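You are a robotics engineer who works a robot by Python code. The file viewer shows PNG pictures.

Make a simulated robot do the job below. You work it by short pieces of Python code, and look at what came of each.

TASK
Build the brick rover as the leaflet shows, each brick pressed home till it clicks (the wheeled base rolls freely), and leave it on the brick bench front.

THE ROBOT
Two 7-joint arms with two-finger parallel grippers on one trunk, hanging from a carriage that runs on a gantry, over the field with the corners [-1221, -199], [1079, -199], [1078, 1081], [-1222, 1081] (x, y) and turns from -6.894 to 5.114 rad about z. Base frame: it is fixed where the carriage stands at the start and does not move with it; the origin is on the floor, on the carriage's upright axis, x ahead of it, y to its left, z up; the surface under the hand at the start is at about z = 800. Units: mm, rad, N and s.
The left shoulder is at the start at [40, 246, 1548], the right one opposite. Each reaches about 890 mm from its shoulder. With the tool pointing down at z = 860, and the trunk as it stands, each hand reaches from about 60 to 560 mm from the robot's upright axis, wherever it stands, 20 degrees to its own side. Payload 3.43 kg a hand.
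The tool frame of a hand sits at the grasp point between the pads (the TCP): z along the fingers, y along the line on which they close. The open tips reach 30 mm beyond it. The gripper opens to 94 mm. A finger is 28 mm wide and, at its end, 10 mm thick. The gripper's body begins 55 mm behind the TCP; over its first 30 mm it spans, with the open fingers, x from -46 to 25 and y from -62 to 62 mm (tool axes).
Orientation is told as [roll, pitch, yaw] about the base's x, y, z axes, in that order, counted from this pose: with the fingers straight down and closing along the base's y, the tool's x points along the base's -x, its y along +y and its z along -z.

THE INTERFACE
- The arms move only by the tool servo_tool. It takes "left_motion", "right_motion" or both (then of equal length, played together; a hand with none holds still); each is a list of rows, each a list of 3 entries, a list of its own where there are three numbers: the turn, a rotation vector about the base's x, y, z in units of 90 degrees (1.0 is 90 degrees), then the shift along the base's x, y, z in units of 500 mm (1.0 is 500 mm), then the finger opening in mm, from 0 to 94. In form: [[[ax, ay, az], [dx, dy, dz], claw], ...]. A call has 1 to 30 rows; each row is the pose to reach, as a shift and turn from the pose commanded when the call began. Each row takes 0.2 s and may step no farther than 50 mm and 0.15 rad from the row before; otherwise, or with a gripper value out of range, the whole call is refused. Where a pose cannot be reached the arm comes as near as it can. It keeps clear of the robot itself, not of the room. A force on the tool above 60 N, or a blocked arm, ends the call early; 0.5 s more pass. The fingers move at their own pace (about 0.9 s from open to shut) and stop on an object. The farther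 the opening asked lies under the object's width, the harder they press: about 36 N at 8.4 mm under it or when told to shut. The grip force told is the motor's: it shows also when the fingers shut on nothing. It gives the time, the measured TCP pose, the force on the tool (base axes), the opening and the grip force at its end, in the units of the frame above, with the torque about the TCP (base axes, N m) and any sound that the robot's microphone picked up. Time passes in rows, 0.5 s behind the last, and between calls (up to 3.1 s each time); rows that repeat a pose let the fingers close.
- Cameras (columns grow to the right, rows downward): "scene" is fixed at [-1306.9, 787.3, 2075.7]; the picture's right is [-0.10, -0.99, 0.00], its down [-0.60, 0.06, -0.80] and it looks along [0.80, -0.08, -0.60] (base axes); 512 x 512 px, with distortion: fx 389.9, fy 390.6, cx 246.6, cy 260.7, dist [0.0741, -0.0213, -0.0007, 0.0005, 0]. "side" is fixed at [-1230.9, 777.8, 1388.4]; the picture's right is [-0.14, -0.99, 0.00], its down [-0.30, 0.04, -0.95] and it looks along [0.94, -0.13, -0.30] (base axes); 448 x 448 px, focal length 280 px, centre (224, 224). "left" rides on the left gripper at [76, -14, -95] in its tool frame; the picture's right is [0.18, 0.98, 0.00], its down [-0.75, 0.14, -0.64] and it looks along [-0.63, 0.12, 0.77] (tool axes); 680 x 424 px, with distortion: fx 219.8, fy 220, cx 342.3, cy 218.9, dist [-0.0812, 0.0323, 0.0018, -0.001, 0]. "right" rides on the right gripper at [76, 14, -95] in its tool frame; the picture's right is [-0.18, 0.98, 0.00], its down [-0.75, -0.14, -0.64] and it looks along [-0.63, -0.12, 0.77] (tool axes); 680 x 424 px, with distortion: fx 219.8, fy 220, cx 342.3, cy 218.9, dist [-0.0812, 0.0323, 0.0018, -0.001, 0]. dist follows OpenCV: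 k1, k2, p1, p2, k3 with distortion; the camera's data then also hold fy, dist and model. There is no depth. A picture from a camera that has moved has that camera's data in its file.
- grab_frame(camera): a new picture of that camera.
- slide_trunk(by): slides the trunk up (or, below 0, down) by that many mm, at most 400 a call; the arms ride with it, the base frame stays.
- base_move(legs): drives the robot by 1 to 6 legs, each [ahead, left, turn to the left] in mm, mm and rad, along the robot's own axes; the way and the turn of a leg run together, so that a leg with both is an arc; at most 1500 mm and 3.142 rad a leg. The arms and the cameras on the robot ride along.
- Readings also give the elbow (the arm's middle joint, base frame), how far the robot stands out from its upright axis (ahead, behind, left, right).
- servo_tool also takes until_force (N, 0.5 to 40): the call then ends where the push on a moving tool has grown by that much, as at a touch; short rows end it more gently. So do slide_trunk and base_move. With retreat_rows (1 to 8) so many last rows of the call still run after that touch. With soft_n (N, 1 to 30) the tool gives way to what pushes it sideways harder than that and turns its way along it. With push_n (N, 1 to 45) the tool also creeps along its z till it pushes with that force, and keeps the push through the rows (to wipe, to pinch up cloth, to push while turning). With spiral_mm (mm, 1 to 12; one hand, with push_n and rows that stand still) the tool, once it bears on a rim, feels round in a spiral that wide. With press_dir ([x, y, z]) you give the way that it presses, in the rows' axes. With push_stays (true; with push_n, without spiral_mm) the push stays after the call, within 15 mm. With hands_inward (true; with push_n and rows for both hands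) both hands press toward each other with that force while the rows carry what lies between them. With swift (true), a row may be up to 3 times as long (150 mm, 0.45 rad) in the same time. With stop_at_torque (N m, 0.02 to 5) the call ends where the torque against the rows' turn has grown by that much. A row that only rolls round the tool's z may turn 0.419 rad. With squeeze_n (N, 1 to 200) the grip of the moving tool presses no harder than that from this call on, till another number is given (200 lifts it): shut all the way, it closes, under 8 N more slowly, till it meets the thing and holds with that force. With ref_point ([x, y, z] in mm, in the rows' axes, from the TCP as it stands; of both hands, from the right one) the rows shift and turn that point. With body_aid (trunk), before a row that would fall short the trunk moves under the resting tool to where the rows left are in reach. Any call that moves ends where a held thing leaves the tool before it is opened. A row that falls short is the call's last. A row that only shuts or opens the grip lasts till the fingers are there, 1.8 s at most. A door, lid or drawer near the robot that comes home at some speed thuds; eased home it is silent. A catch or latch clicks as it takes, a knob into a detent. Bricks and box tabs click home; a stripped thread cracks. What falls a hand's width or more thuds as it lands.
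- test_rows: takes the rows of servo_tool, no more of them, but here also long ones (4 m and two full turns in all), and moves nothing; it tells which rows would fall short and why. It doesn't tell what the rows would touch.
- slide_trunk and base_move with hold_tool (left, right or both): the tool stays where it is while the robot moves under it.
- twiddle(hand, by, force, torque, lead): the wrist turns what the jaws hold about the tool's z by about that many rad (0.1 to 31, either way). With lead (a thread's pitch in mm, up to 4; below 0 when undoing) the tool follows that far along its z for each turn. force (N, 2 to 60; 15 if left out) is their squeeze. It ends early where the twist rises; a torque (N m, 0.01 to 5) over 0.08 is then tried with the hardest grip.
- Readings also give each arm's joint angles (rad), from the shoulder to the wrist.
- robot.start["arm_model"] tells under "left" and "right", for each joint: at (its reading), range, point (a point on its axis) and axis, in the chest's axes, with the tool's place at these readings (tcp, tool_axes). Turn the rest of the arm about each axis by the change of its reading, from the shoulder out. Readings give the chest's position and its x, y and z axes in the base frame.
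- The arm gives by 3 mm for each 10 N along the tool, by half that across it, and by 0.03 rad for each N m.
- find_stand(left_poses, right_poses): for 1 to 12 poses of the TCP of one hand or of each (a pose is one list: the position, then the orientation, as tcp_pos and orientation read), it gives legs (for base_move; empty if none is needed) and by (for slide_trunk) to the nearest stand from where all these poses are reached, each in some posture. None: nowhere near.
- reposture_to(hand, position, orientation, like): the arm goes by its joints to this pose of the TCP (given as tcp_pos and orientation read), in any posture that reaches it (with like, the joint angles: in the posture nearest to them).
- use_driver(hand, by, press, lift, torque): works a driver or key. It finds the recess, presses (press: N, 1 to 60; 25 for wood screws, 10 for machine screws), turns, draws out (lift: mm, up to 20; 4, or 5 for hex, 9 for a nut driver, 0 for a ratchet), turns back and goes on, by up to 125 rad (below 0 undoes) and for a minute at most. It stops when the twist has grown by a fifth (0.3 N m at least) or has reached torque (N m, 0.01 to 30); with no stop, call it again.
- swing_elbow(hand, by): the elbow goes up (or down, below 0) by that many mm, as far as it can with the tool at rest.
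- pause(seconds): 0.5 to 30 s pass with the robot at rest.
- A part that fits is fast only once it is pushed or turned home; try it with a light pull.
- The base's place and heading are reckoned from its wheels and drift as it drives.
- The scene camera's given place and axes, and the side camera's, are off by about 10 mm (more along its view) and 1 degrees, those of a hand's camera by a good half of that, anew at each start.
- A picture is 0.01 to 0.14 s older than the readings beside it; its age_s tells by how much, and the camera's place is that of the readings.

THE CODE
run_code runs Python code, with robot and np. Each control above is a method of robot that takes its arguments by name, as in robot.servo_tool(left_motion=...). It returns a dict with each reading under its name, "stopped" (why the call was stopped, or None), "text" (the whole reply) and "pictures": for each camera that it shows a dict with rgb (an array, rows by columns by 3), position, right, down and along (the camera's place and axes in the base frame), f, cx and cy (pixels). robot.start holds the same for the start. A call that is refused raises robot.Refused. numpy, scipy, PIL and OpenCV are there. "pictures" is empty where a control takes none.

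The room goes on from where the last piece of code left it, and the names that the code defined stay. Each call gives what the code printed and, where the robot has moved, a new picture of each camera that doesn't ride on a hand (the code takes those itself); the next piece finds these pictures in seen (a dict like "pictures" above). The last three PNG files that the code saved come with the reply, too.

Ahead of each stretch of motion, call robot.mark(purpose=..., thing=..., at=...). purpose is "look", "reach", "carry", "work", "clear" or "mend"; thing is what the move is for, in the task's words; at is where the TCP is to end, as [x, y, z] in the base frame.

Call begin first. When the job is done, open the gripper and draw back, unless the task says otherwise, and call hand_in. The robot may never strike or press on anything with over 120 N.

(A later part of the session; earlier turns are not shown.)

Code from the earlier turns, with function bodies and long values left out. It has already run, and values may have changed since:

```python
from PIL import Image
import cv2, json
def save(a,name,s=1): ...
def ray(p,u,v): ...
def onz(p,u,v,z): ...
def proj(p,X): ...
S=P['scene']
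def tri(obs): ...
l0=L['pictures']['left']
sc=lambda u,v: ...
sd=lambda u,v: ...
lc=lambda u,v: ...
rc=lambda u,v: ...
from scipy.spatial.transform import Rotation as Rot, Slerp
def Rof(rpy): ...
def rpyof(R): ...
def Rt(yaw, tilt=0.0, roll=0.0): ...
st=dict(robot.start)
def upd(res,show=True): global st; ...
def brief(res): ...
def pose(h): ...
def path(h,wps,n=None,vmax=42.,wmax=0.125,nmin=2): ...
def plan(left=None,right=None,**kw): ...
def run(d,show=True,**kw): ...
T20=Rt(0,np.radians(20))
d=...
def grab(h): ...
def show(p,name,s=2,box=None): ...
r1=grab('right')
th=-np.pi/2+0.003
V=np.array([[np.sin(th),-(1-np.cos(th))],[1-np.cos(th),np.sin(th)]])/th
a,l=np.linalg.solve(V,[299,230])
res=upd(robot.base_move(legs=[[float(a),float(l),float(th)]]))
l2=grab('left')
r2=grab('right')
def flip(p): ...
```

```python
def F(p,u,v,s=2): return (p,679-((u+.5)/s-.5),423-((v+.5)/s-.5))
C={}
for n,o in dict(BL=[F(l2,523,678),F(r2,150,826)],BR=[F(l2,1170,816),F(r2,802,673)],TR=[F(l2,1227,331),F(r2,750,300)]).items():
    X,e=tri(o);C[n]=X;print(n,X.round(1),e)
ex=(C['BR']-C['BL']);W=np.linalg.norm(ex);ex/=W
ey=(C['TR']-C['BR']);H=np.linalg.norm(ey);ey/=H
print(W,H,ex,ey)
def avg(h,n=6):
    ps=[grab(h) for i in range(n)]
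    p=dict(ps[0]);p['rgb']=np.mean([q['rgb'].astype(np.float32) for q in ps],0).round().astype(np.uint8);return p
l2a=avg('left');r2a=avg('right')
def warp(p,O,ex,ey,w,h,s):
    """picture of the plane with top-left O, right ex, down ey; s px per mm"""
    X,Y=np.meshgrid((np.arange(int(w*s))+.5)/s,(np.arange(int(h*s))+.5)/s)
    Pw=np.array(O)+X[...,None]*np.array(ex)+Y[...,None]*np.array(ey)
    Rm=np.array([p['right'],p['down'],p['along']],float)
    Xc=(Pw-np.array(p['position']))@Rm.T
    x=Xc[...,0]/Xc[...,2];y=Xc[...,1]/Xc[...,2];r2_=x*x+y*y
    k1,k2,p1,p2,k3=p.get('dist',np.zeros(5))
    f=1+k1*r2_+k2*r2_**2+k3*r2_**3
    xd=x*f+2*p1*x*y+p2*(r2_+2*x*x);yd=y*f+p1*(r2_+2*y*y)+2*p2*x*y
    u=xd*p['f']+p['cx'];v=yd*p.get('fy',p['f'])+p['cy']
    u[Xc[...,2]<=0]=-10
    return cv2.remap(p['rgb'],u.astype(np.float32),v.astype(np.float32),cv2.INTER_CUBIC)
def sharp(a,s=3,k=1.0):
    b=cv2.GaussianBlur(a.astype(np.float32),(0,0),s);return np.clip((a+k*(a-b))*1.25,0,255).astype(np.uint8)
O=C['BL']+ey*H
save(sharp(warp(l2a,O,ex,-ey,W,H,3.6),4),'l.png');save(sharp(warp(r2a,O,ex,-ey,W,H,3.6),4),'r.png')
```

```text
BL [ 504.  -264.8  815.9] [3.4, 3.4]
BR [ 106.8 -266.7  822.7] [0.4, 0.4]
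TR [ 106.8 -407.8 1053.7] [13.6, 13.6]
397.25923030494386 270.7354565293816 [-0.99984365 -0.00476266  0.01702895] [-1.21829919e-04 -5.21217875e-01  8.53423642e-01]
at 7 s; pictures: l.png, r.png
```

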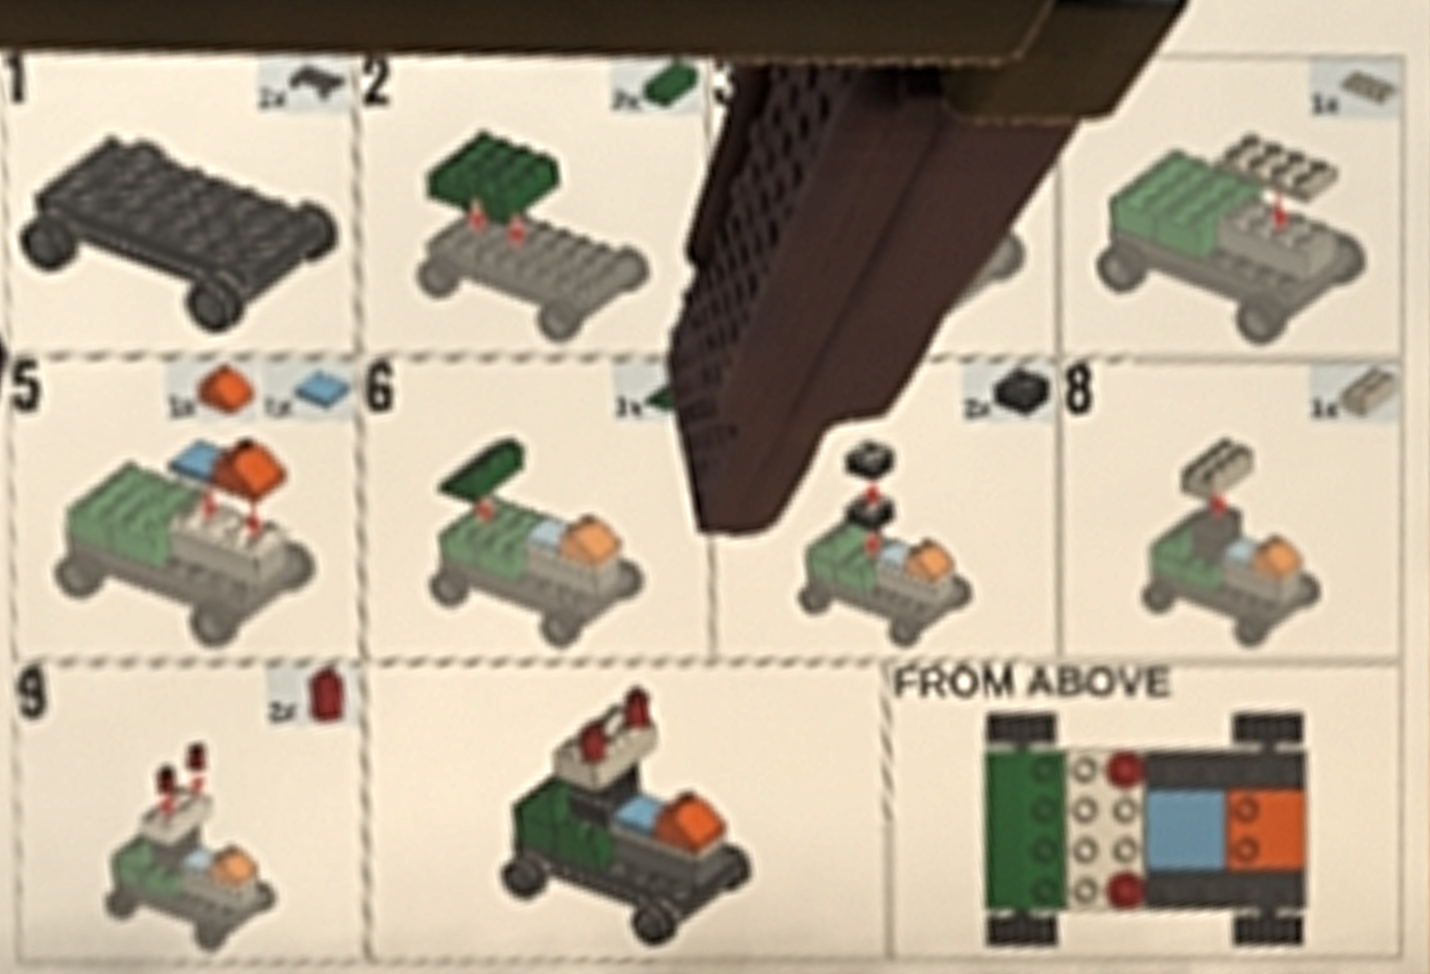

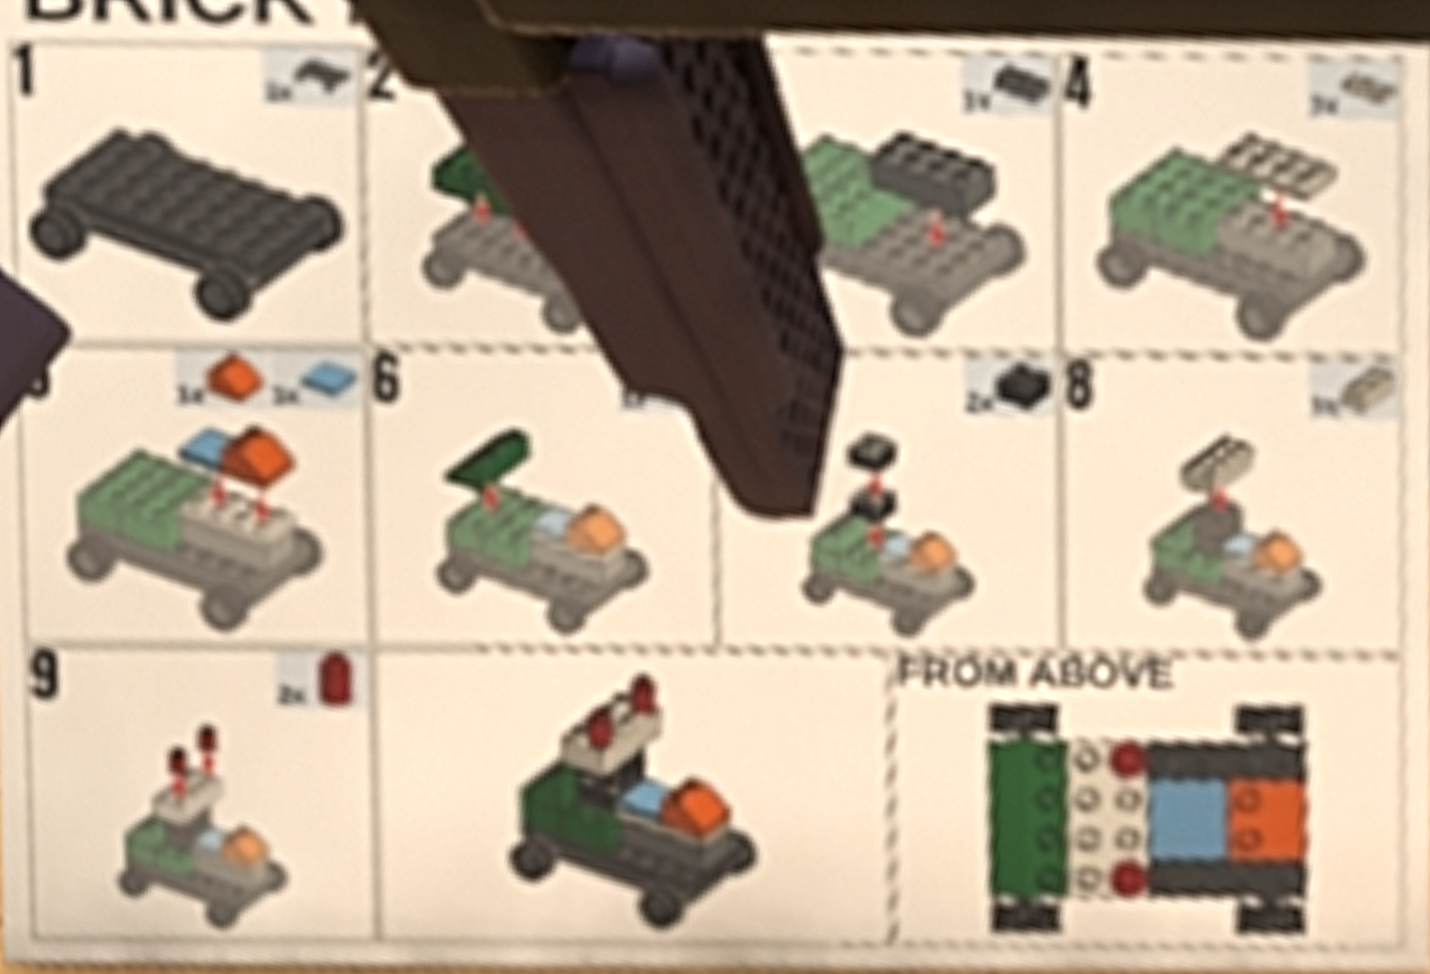

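```python
def panel(p,x0,y0,w,h,s=9): return sharp(warp(p,O+ex*x0-ey*y0,ex,-ey,w,h,s),8,1.0)
a=np.hstack([panel(l2a,212,110,70,75),panel(l2a,308,110,70,75)])
b=np.hstack([panel(r2a,212,110,70,75),panel(r2a,308,110,70,75)])
save(np.vstack([a,b]),'a.png')
a=np.hstack([panel(l2a,130,185,90,82,8),panel(r2a,132,183,90,82,8)])
b=np.hstack([panel(r2a,205,15,90,82,8),panel(l2a,105,100,90,82,8)])
save(np.vstack([a,b]),'b.png')
```

```text
at 7 s; pictures: a.png, b.png
```

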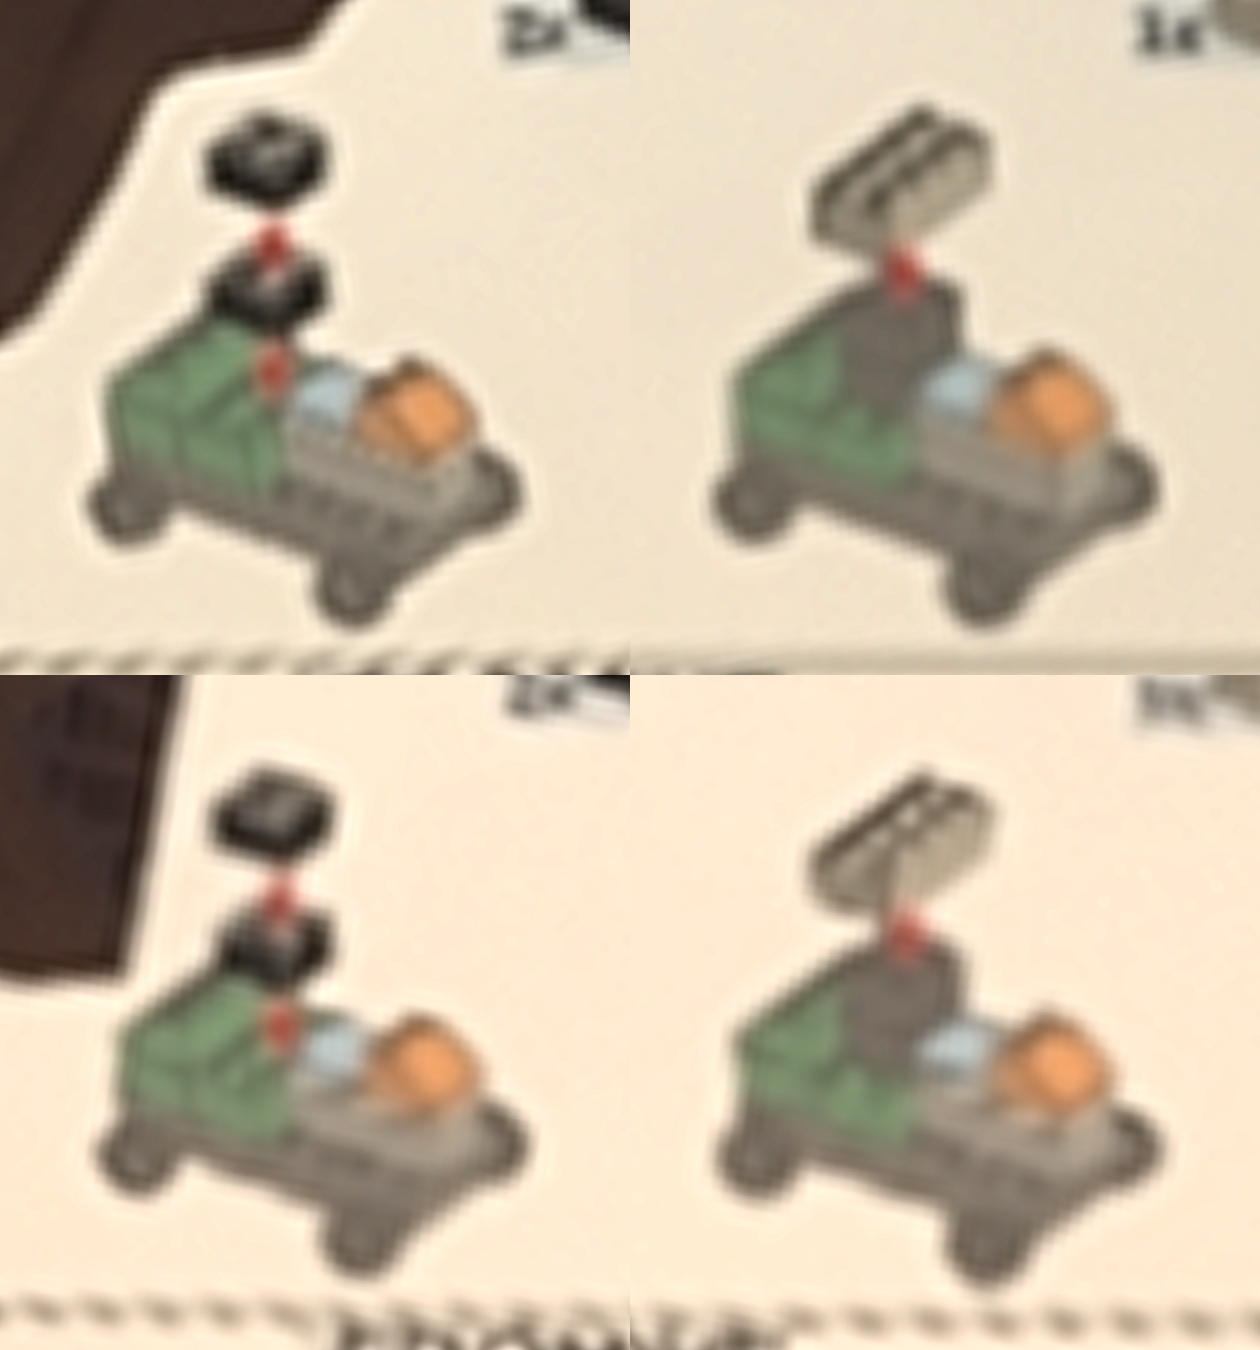

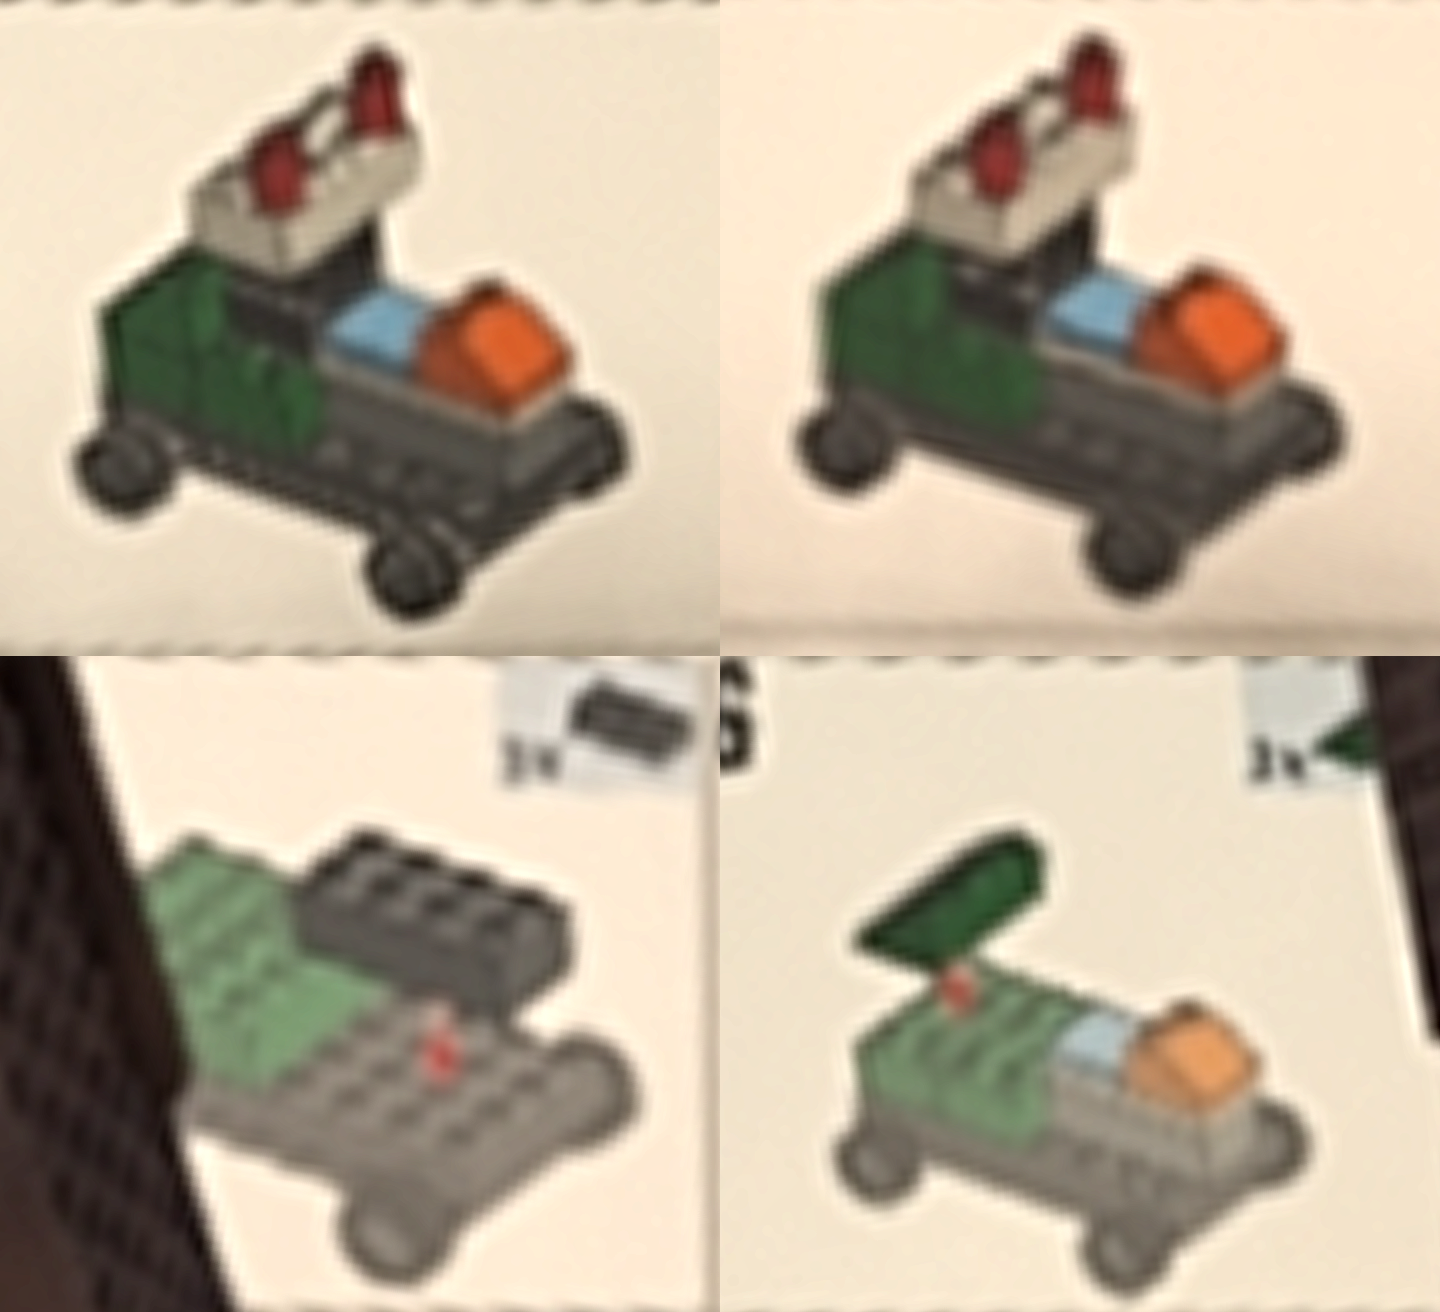

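```python
from PIL import ImageDraw
def top(p,x0,x1,y0,y1,z,s=4,grid=50,gain=1.0):
    """top view as the robot sees it: +x to the left, -y up"""
    a=warp(p,[x1,y0,z],[-1,0,0],[0,1,0],x1-x0,y1-y0,s)
    if gain!=1: a=(255*(a/255.)**(1/gain)).astype(np.uint8)
    im=Image.fromarray(a);dr=ImageDraw.Draw(im)
    if grid:
        for x in range(int(np.ceil(x0/grid))*grid,int(x1)+1,grid):
            for y in range(int(np.ceil(y0/grid))*grid,int(y1)+1,grid):
                u,v=(x1-x)*s,(y-y0)*s
                dr.line([u-4,v,u+4,v],fill=(0,255,255));dr.line([u,v-4,u,v+4],fill=(0,255,255))
            dr.text(((x1-x)*s+2,2),str(x),fill=(0,0,255))
        for y in range(int(np.ceil(y0/grid))*grid,int(y1)+1,grid): dr.text((2,(y-y0)*s+2),str(y),fill=(0,0,255))
    return np.array(im)
save(top(l0,350,800,-300,50,826,3),'a.png');save(top(r1,350,800,-300,50,826,3),'b.png')
save(top(r2a,-100,200,-350,-100,808,3),'c.png')
```

```text
at 7 s; pictures: a.png, b.png, c.png
```

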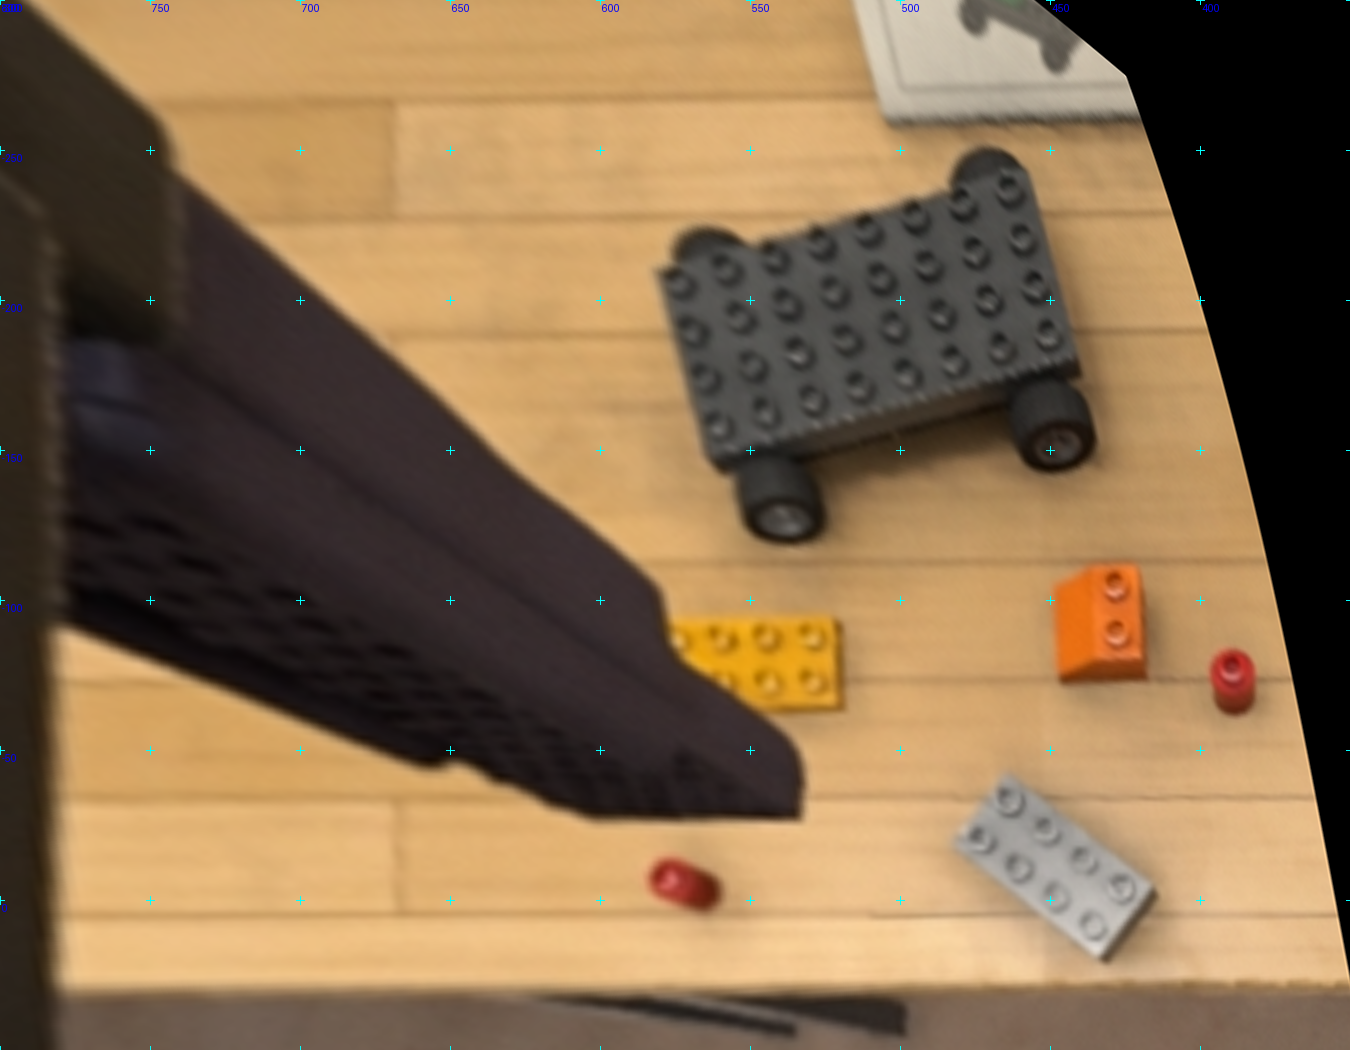

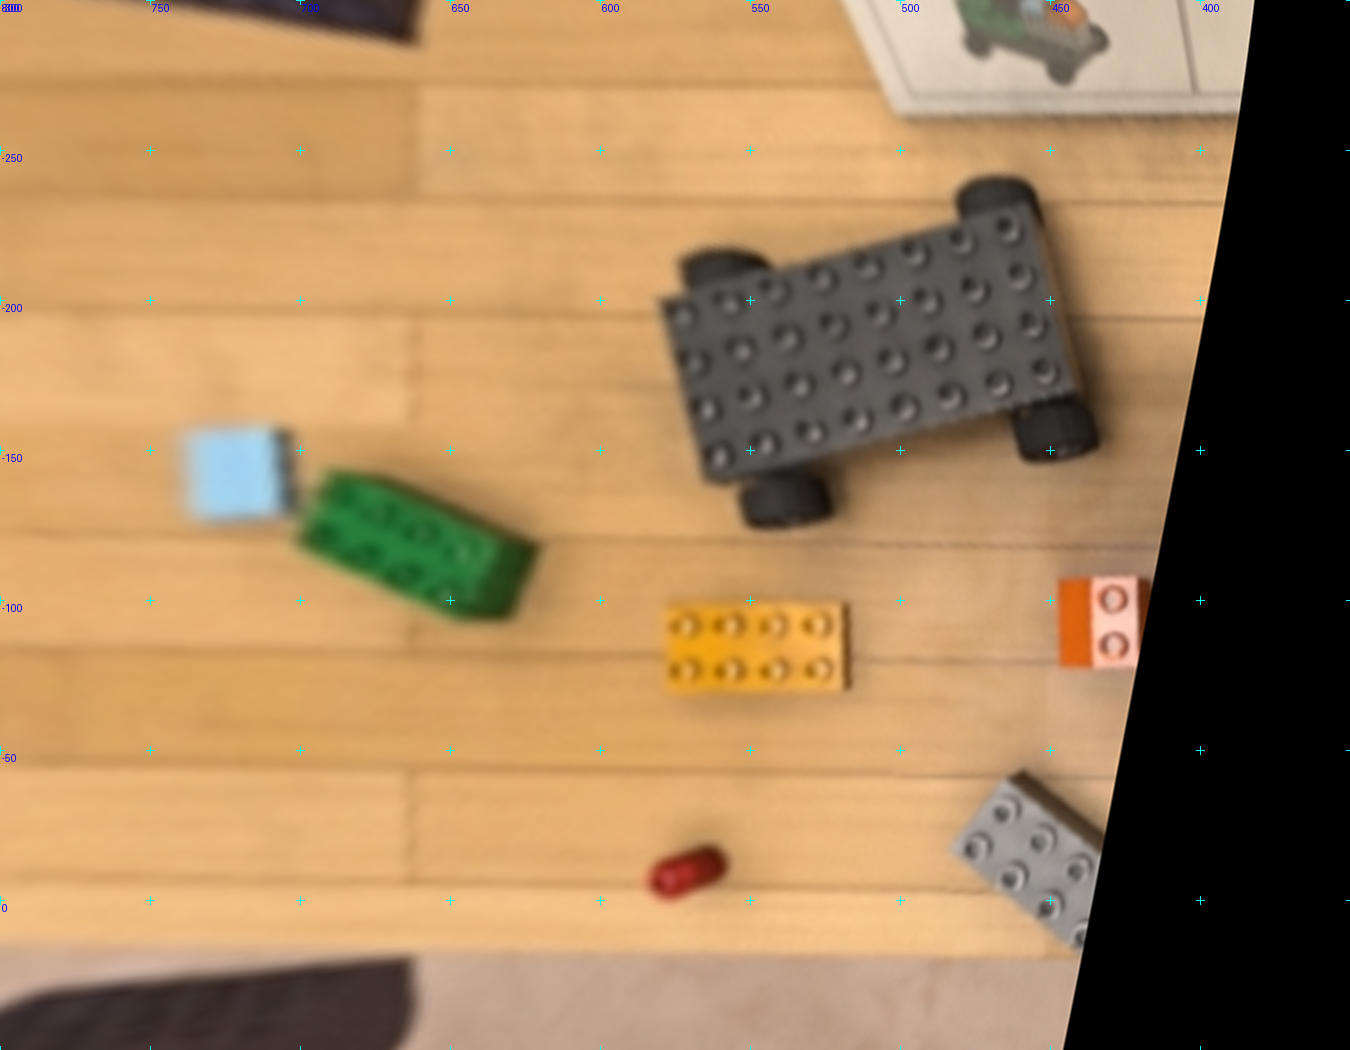

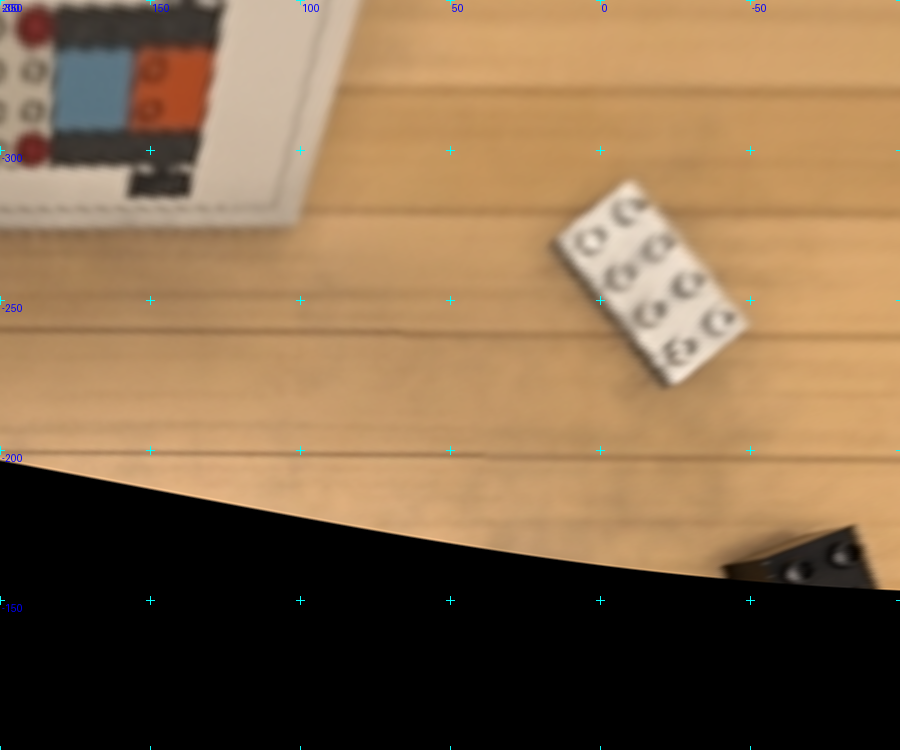

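```python
# refine the scene camera's pose with points that the hand cameras have measured
from scipy.optimize import least_squares
obs=[((305,306),(511,-187,833)),((128,291),(574,-8,815)),((200,301),(545,-88,806)),((170,352),(448,-10,819)),((247,381),(388,-80,815)),((611,627),(-18,-255,806)),((383,317),(509,-274,803)),((568,543),(100,-274,803)),((197,214),(735,-145,806))]
def campert(p,x):
    q=dict(p);Rr=Rot.from_rotvec(x[:3]).as_matrix()
    for k in ('right','down','along'): q[k]=Rr@np.array(p[k])
    q['position']=np.array(p['position'])+x[3:6];return q
def f(x):
    q=campert(S,x)
    return np.r_[(proj(q,[o[1] for o in obs])-np.array([[320+o[0][0]/5-.5,170+o[0][1]/5-.5] for o in obs])).ravel(),x[:3]/0.02,x[3:]/15]
s_=least_squares(f,np.zeros(6));SX=s_.x;print(SX.round(3),s_.fun.round(1))
S2=campert(S,SX)
save(top(S2,-280,200,-330,60,819,3),'a.png')
D=np.radians
d=plan(left=[([511,-187,960],Rt(D(-164)),86)],right=[([-160,-88,985],Rt(D(-90)),86)])
print(len(d['left_motion']),robot.test_rows(**d)['text'])
```

```text
[ 1.7000e-02  7.0000e-03 -1.9000e-02  4.0432e+01 -4.2150e+00 -2.1259e+01] [ 0.6 -1.7  1.   0.7  1.6  1.6  0.4  0.   1.3 -0.1 -1.5 -1.  -1.  -0.5
 -2.  -0.3  0.3  1.5  0.8  0.3 -0.9  2.7 -0.3 -1.4]
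13 every row is in reach
at 7 s; pictures: scene, side, a.png
```

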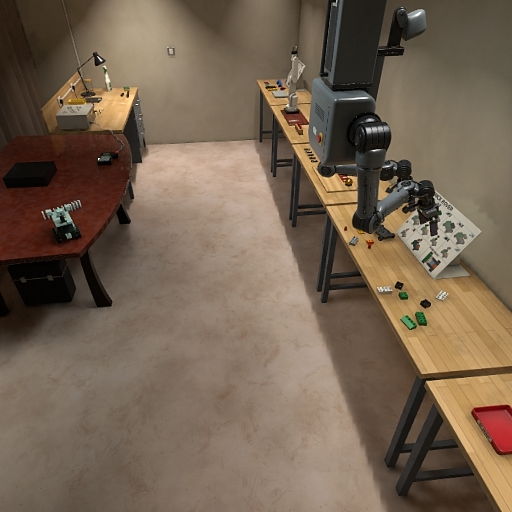

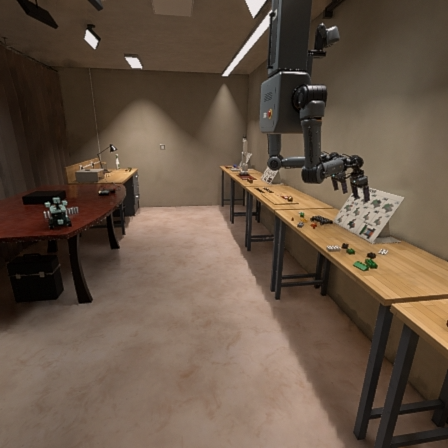

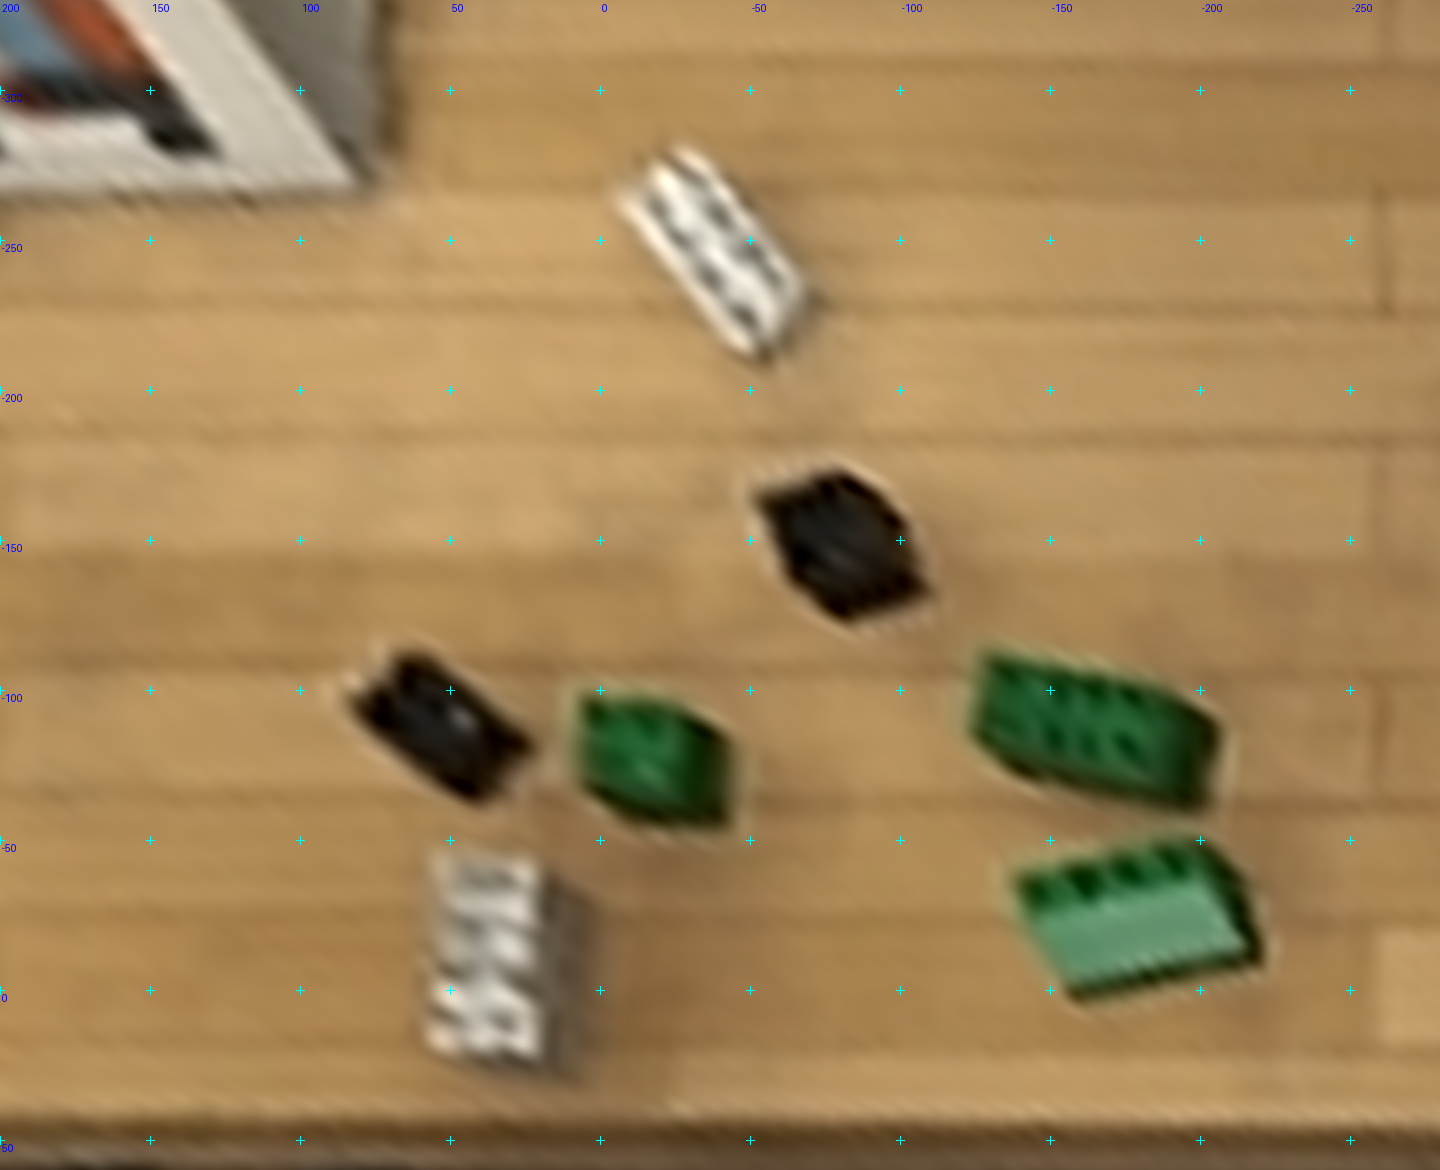

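```python
SHOTS=[]
def shot(h,tag,n=4):
    p=avg(h,n);p['h']=h;p['tag']=tag;p['tcp']=pose(h)[0];p['Rt']=pose(h)[1];p['w']=st[h+'_grip_width'];p['q']=st[h+'_joint angles']
    SHOTS.append(p);return p
robot.mark(purpose='reach',thing='the wheeled base',at=[511,-187,900])
d=plan(left=[([511,-187,960],Rt(D(-164)),86)],right=[([-155,-90,965],Rt(D(-102)),86)])
res=run(d)
l3=shot('left','hov1');r3=shot('right','hov1')
res=upd(robot.slide_trunk(by=-60))
l4=shot('left','hov2');r4=shot('right','hov2')
save(flip(l4),'l.png',2);save(flip(r3),'r3.png',2);save(flip(r4),'r.png',2)
print(st['left_joint angles'],st['right_joint angles'])
```

```text
t 10.2 stopped: None
  left [513.6, -186.3, 960.2] [0.002, -0.002, -2.86] F [-0.2, -0.3, 0.8] T [-0.02, 0.0, -0.02] w 86.8 g 0.1
  right [-154.2, -90.7, 965.2] [0.002, -0.001, -1.78] F [0.2, 0.6, 0.3] T [0.03, 0.03, 0.01] w 86.6 g 0.0
   left joints allow a turn about the tool's z of [3.84, -3.84]
   right joints allow a turn about the tool's z of [2.967, -4.712]
t 11.5 stopped: None
  left [513.6, -186.7, 899.8] [0.002, -0.002, -2.858] F [0.5, 0.7, -0.9] T [0.01, 0.02, -0.02] w 86.8 g 0.1
  right [-155.2, -91.6, 907.1] [0.0, -0.001, -1.78] F [-0.4, 0.6, 0.0] T [0.0, 0.02, 0.0] w 86.6 g 0.0
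[-0.003, 0.061, -0.012, 1.496, -0.648, -1.468, -0.632] [-0.08, -0.089, 0.564, 1.627, 0.483, -1.503, -0.843]
at 11 s; pictures: scene, side, l.png, r3.png, r.png
```

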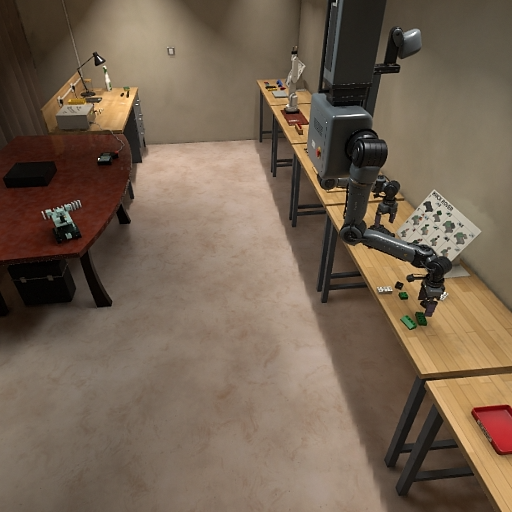

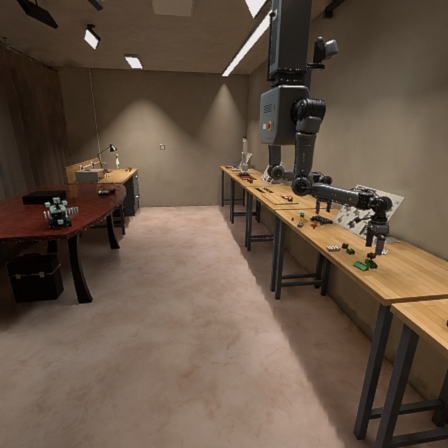

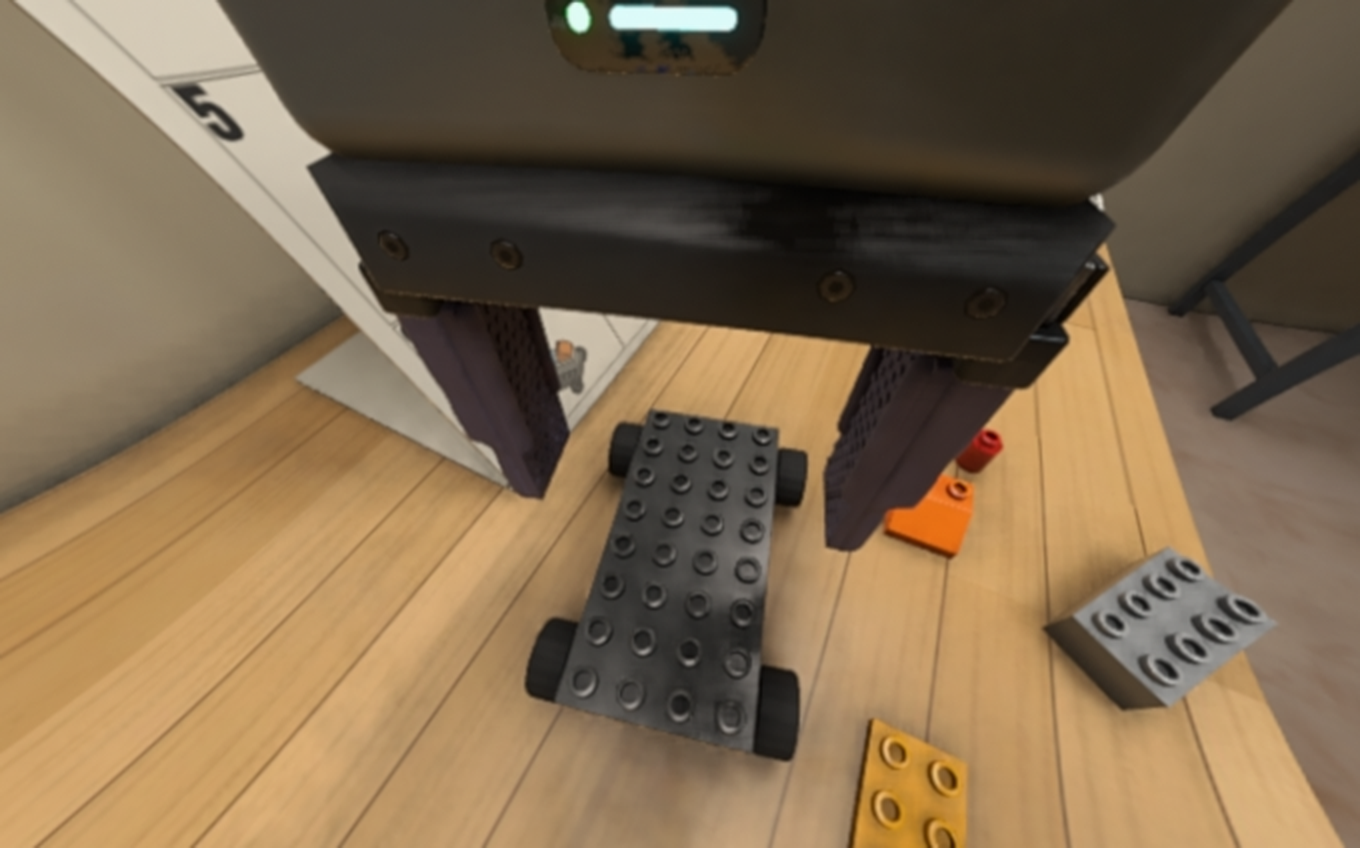

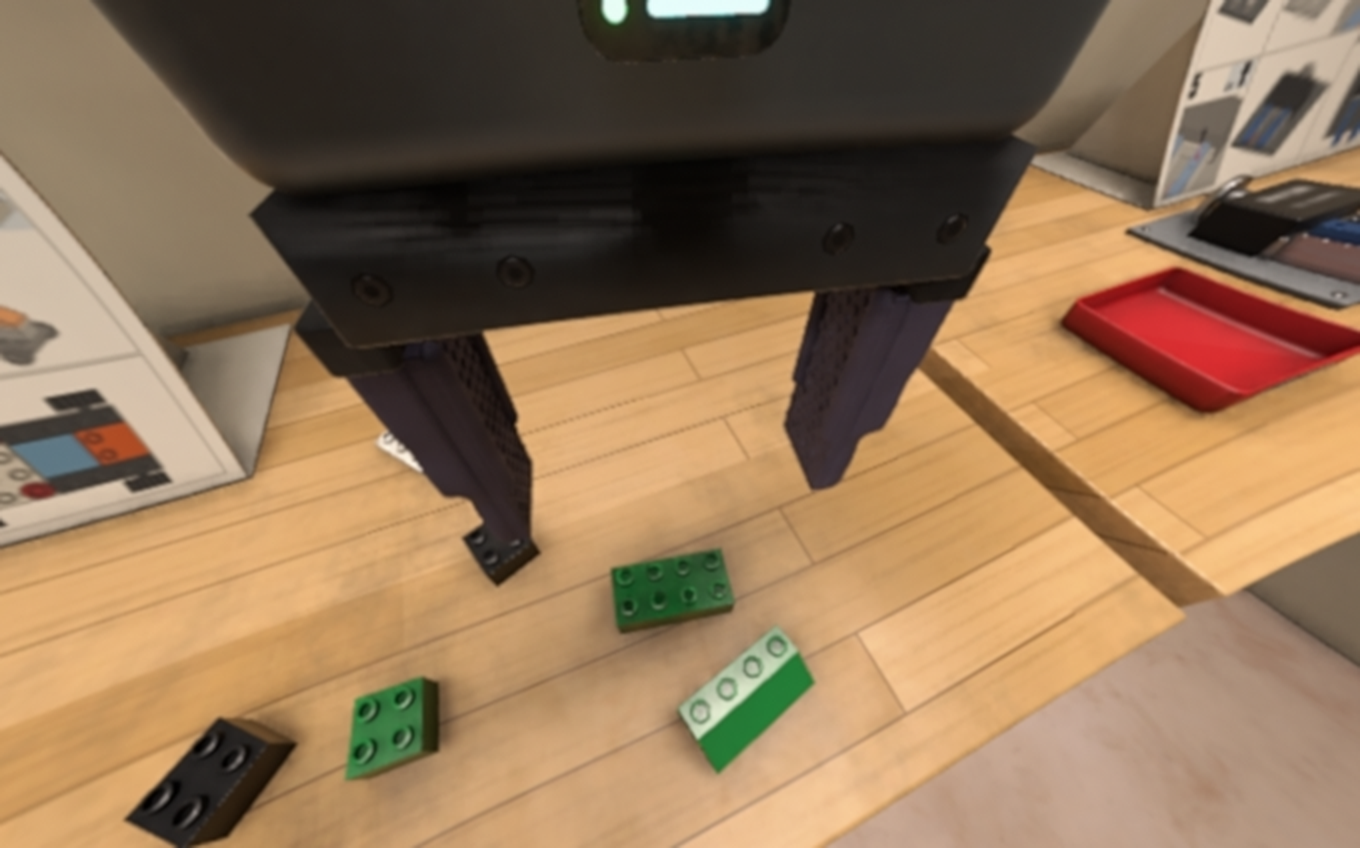

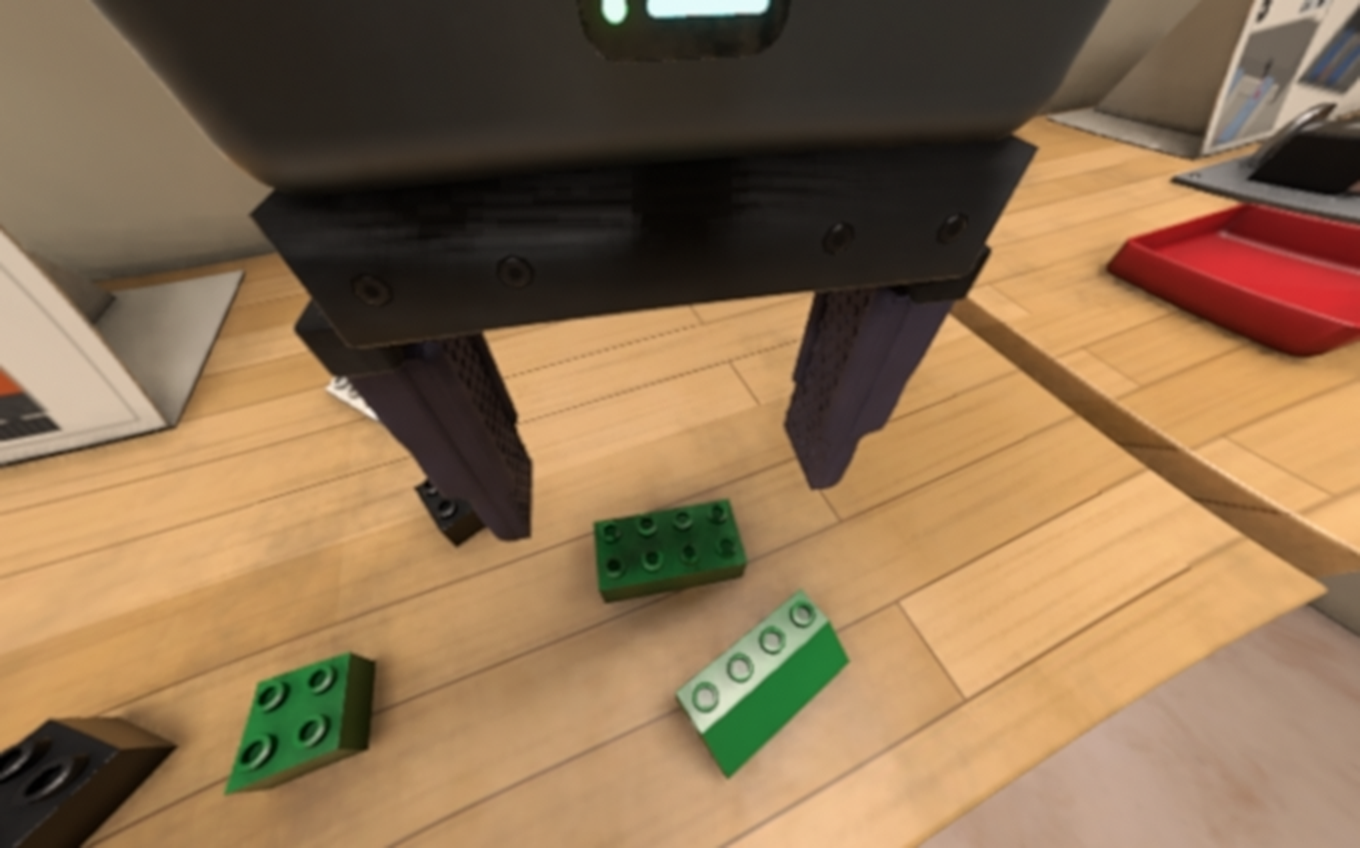

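```python
for h in ('left','right'):
    for i in range(3):
        p=grab(h);print(h,p['position'],p['right'],p['down'],p['along'])
    print(pose(h))
print(robot.grab_frame(camera='left')['text'])
save(flip(l4)[195:390,250:415],'a.png',6)
save(flip(l4)[200:424,410:650],'b.png',5)
save(flip(r4)[235:400,280:440],'c.png',7)
```

```text
left [ 581.9 -152.3  995.5] [ 0.4515 -0.8922  0.0023] [-0.6837 -0.3443  0.6435] [-0.5733 -0.2922 -0.7655]
left [ 581.9 -152.3  995.5] [ 0.4515 -0.8922  0.0023] [-0.6837 -0.3443  0.6435] [-0.5733 -0.2922 -0.7655]
left [ 581.9 -152.3  995.5] [ 0.4515 -0.8922  0.0023] [-0.6837 -0.3443  0.6435] [-0.5733 -0.2922 -0.7655]
(array([ 513.6, -186.7,  899.8]), array([[ 0.96005447,  0.27980988, -0.00136049],
       [ 0.27980604, -0.96005335, -0.00247972],
       [-0.002     ,  0.00199999, -0.999996  ]]))
right [-125.   -19.3 1000.3] [ 9.236e-01 -3.835e-01  8.000e-04] [-0.2941 -0.707   0.6431] [-0.2461 -0.5943 -0.7657]
right [-125.   -19.3 1000.3] [ 9.236e-01 -3.835e-01  8.000e-04] [-0.2941 -0.707   0.6431] [-0.2461 -0.5943 -0.7657]
right [-125.   -19.3 1000.3] [ 9.236e-01 -3.835e-01  8.000e-04] [-0.2941 -0.707   0.6431] [-0.2461 -0.5943 -0.7657]
(array([-155.2,  -91.6,  907.1]), array([[ 2.07680898e-01,  9.78196607e-01, -2.07680967e-04],
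       [ 9.78196118e-01, -2.07681002e-01, -9.78196444e-04],
       [-9.99999833e-04,  0.00000000e+00, -9.99999500e-01]]))
taken
at 11 s; pictures: a.png, b.png, c.png
```

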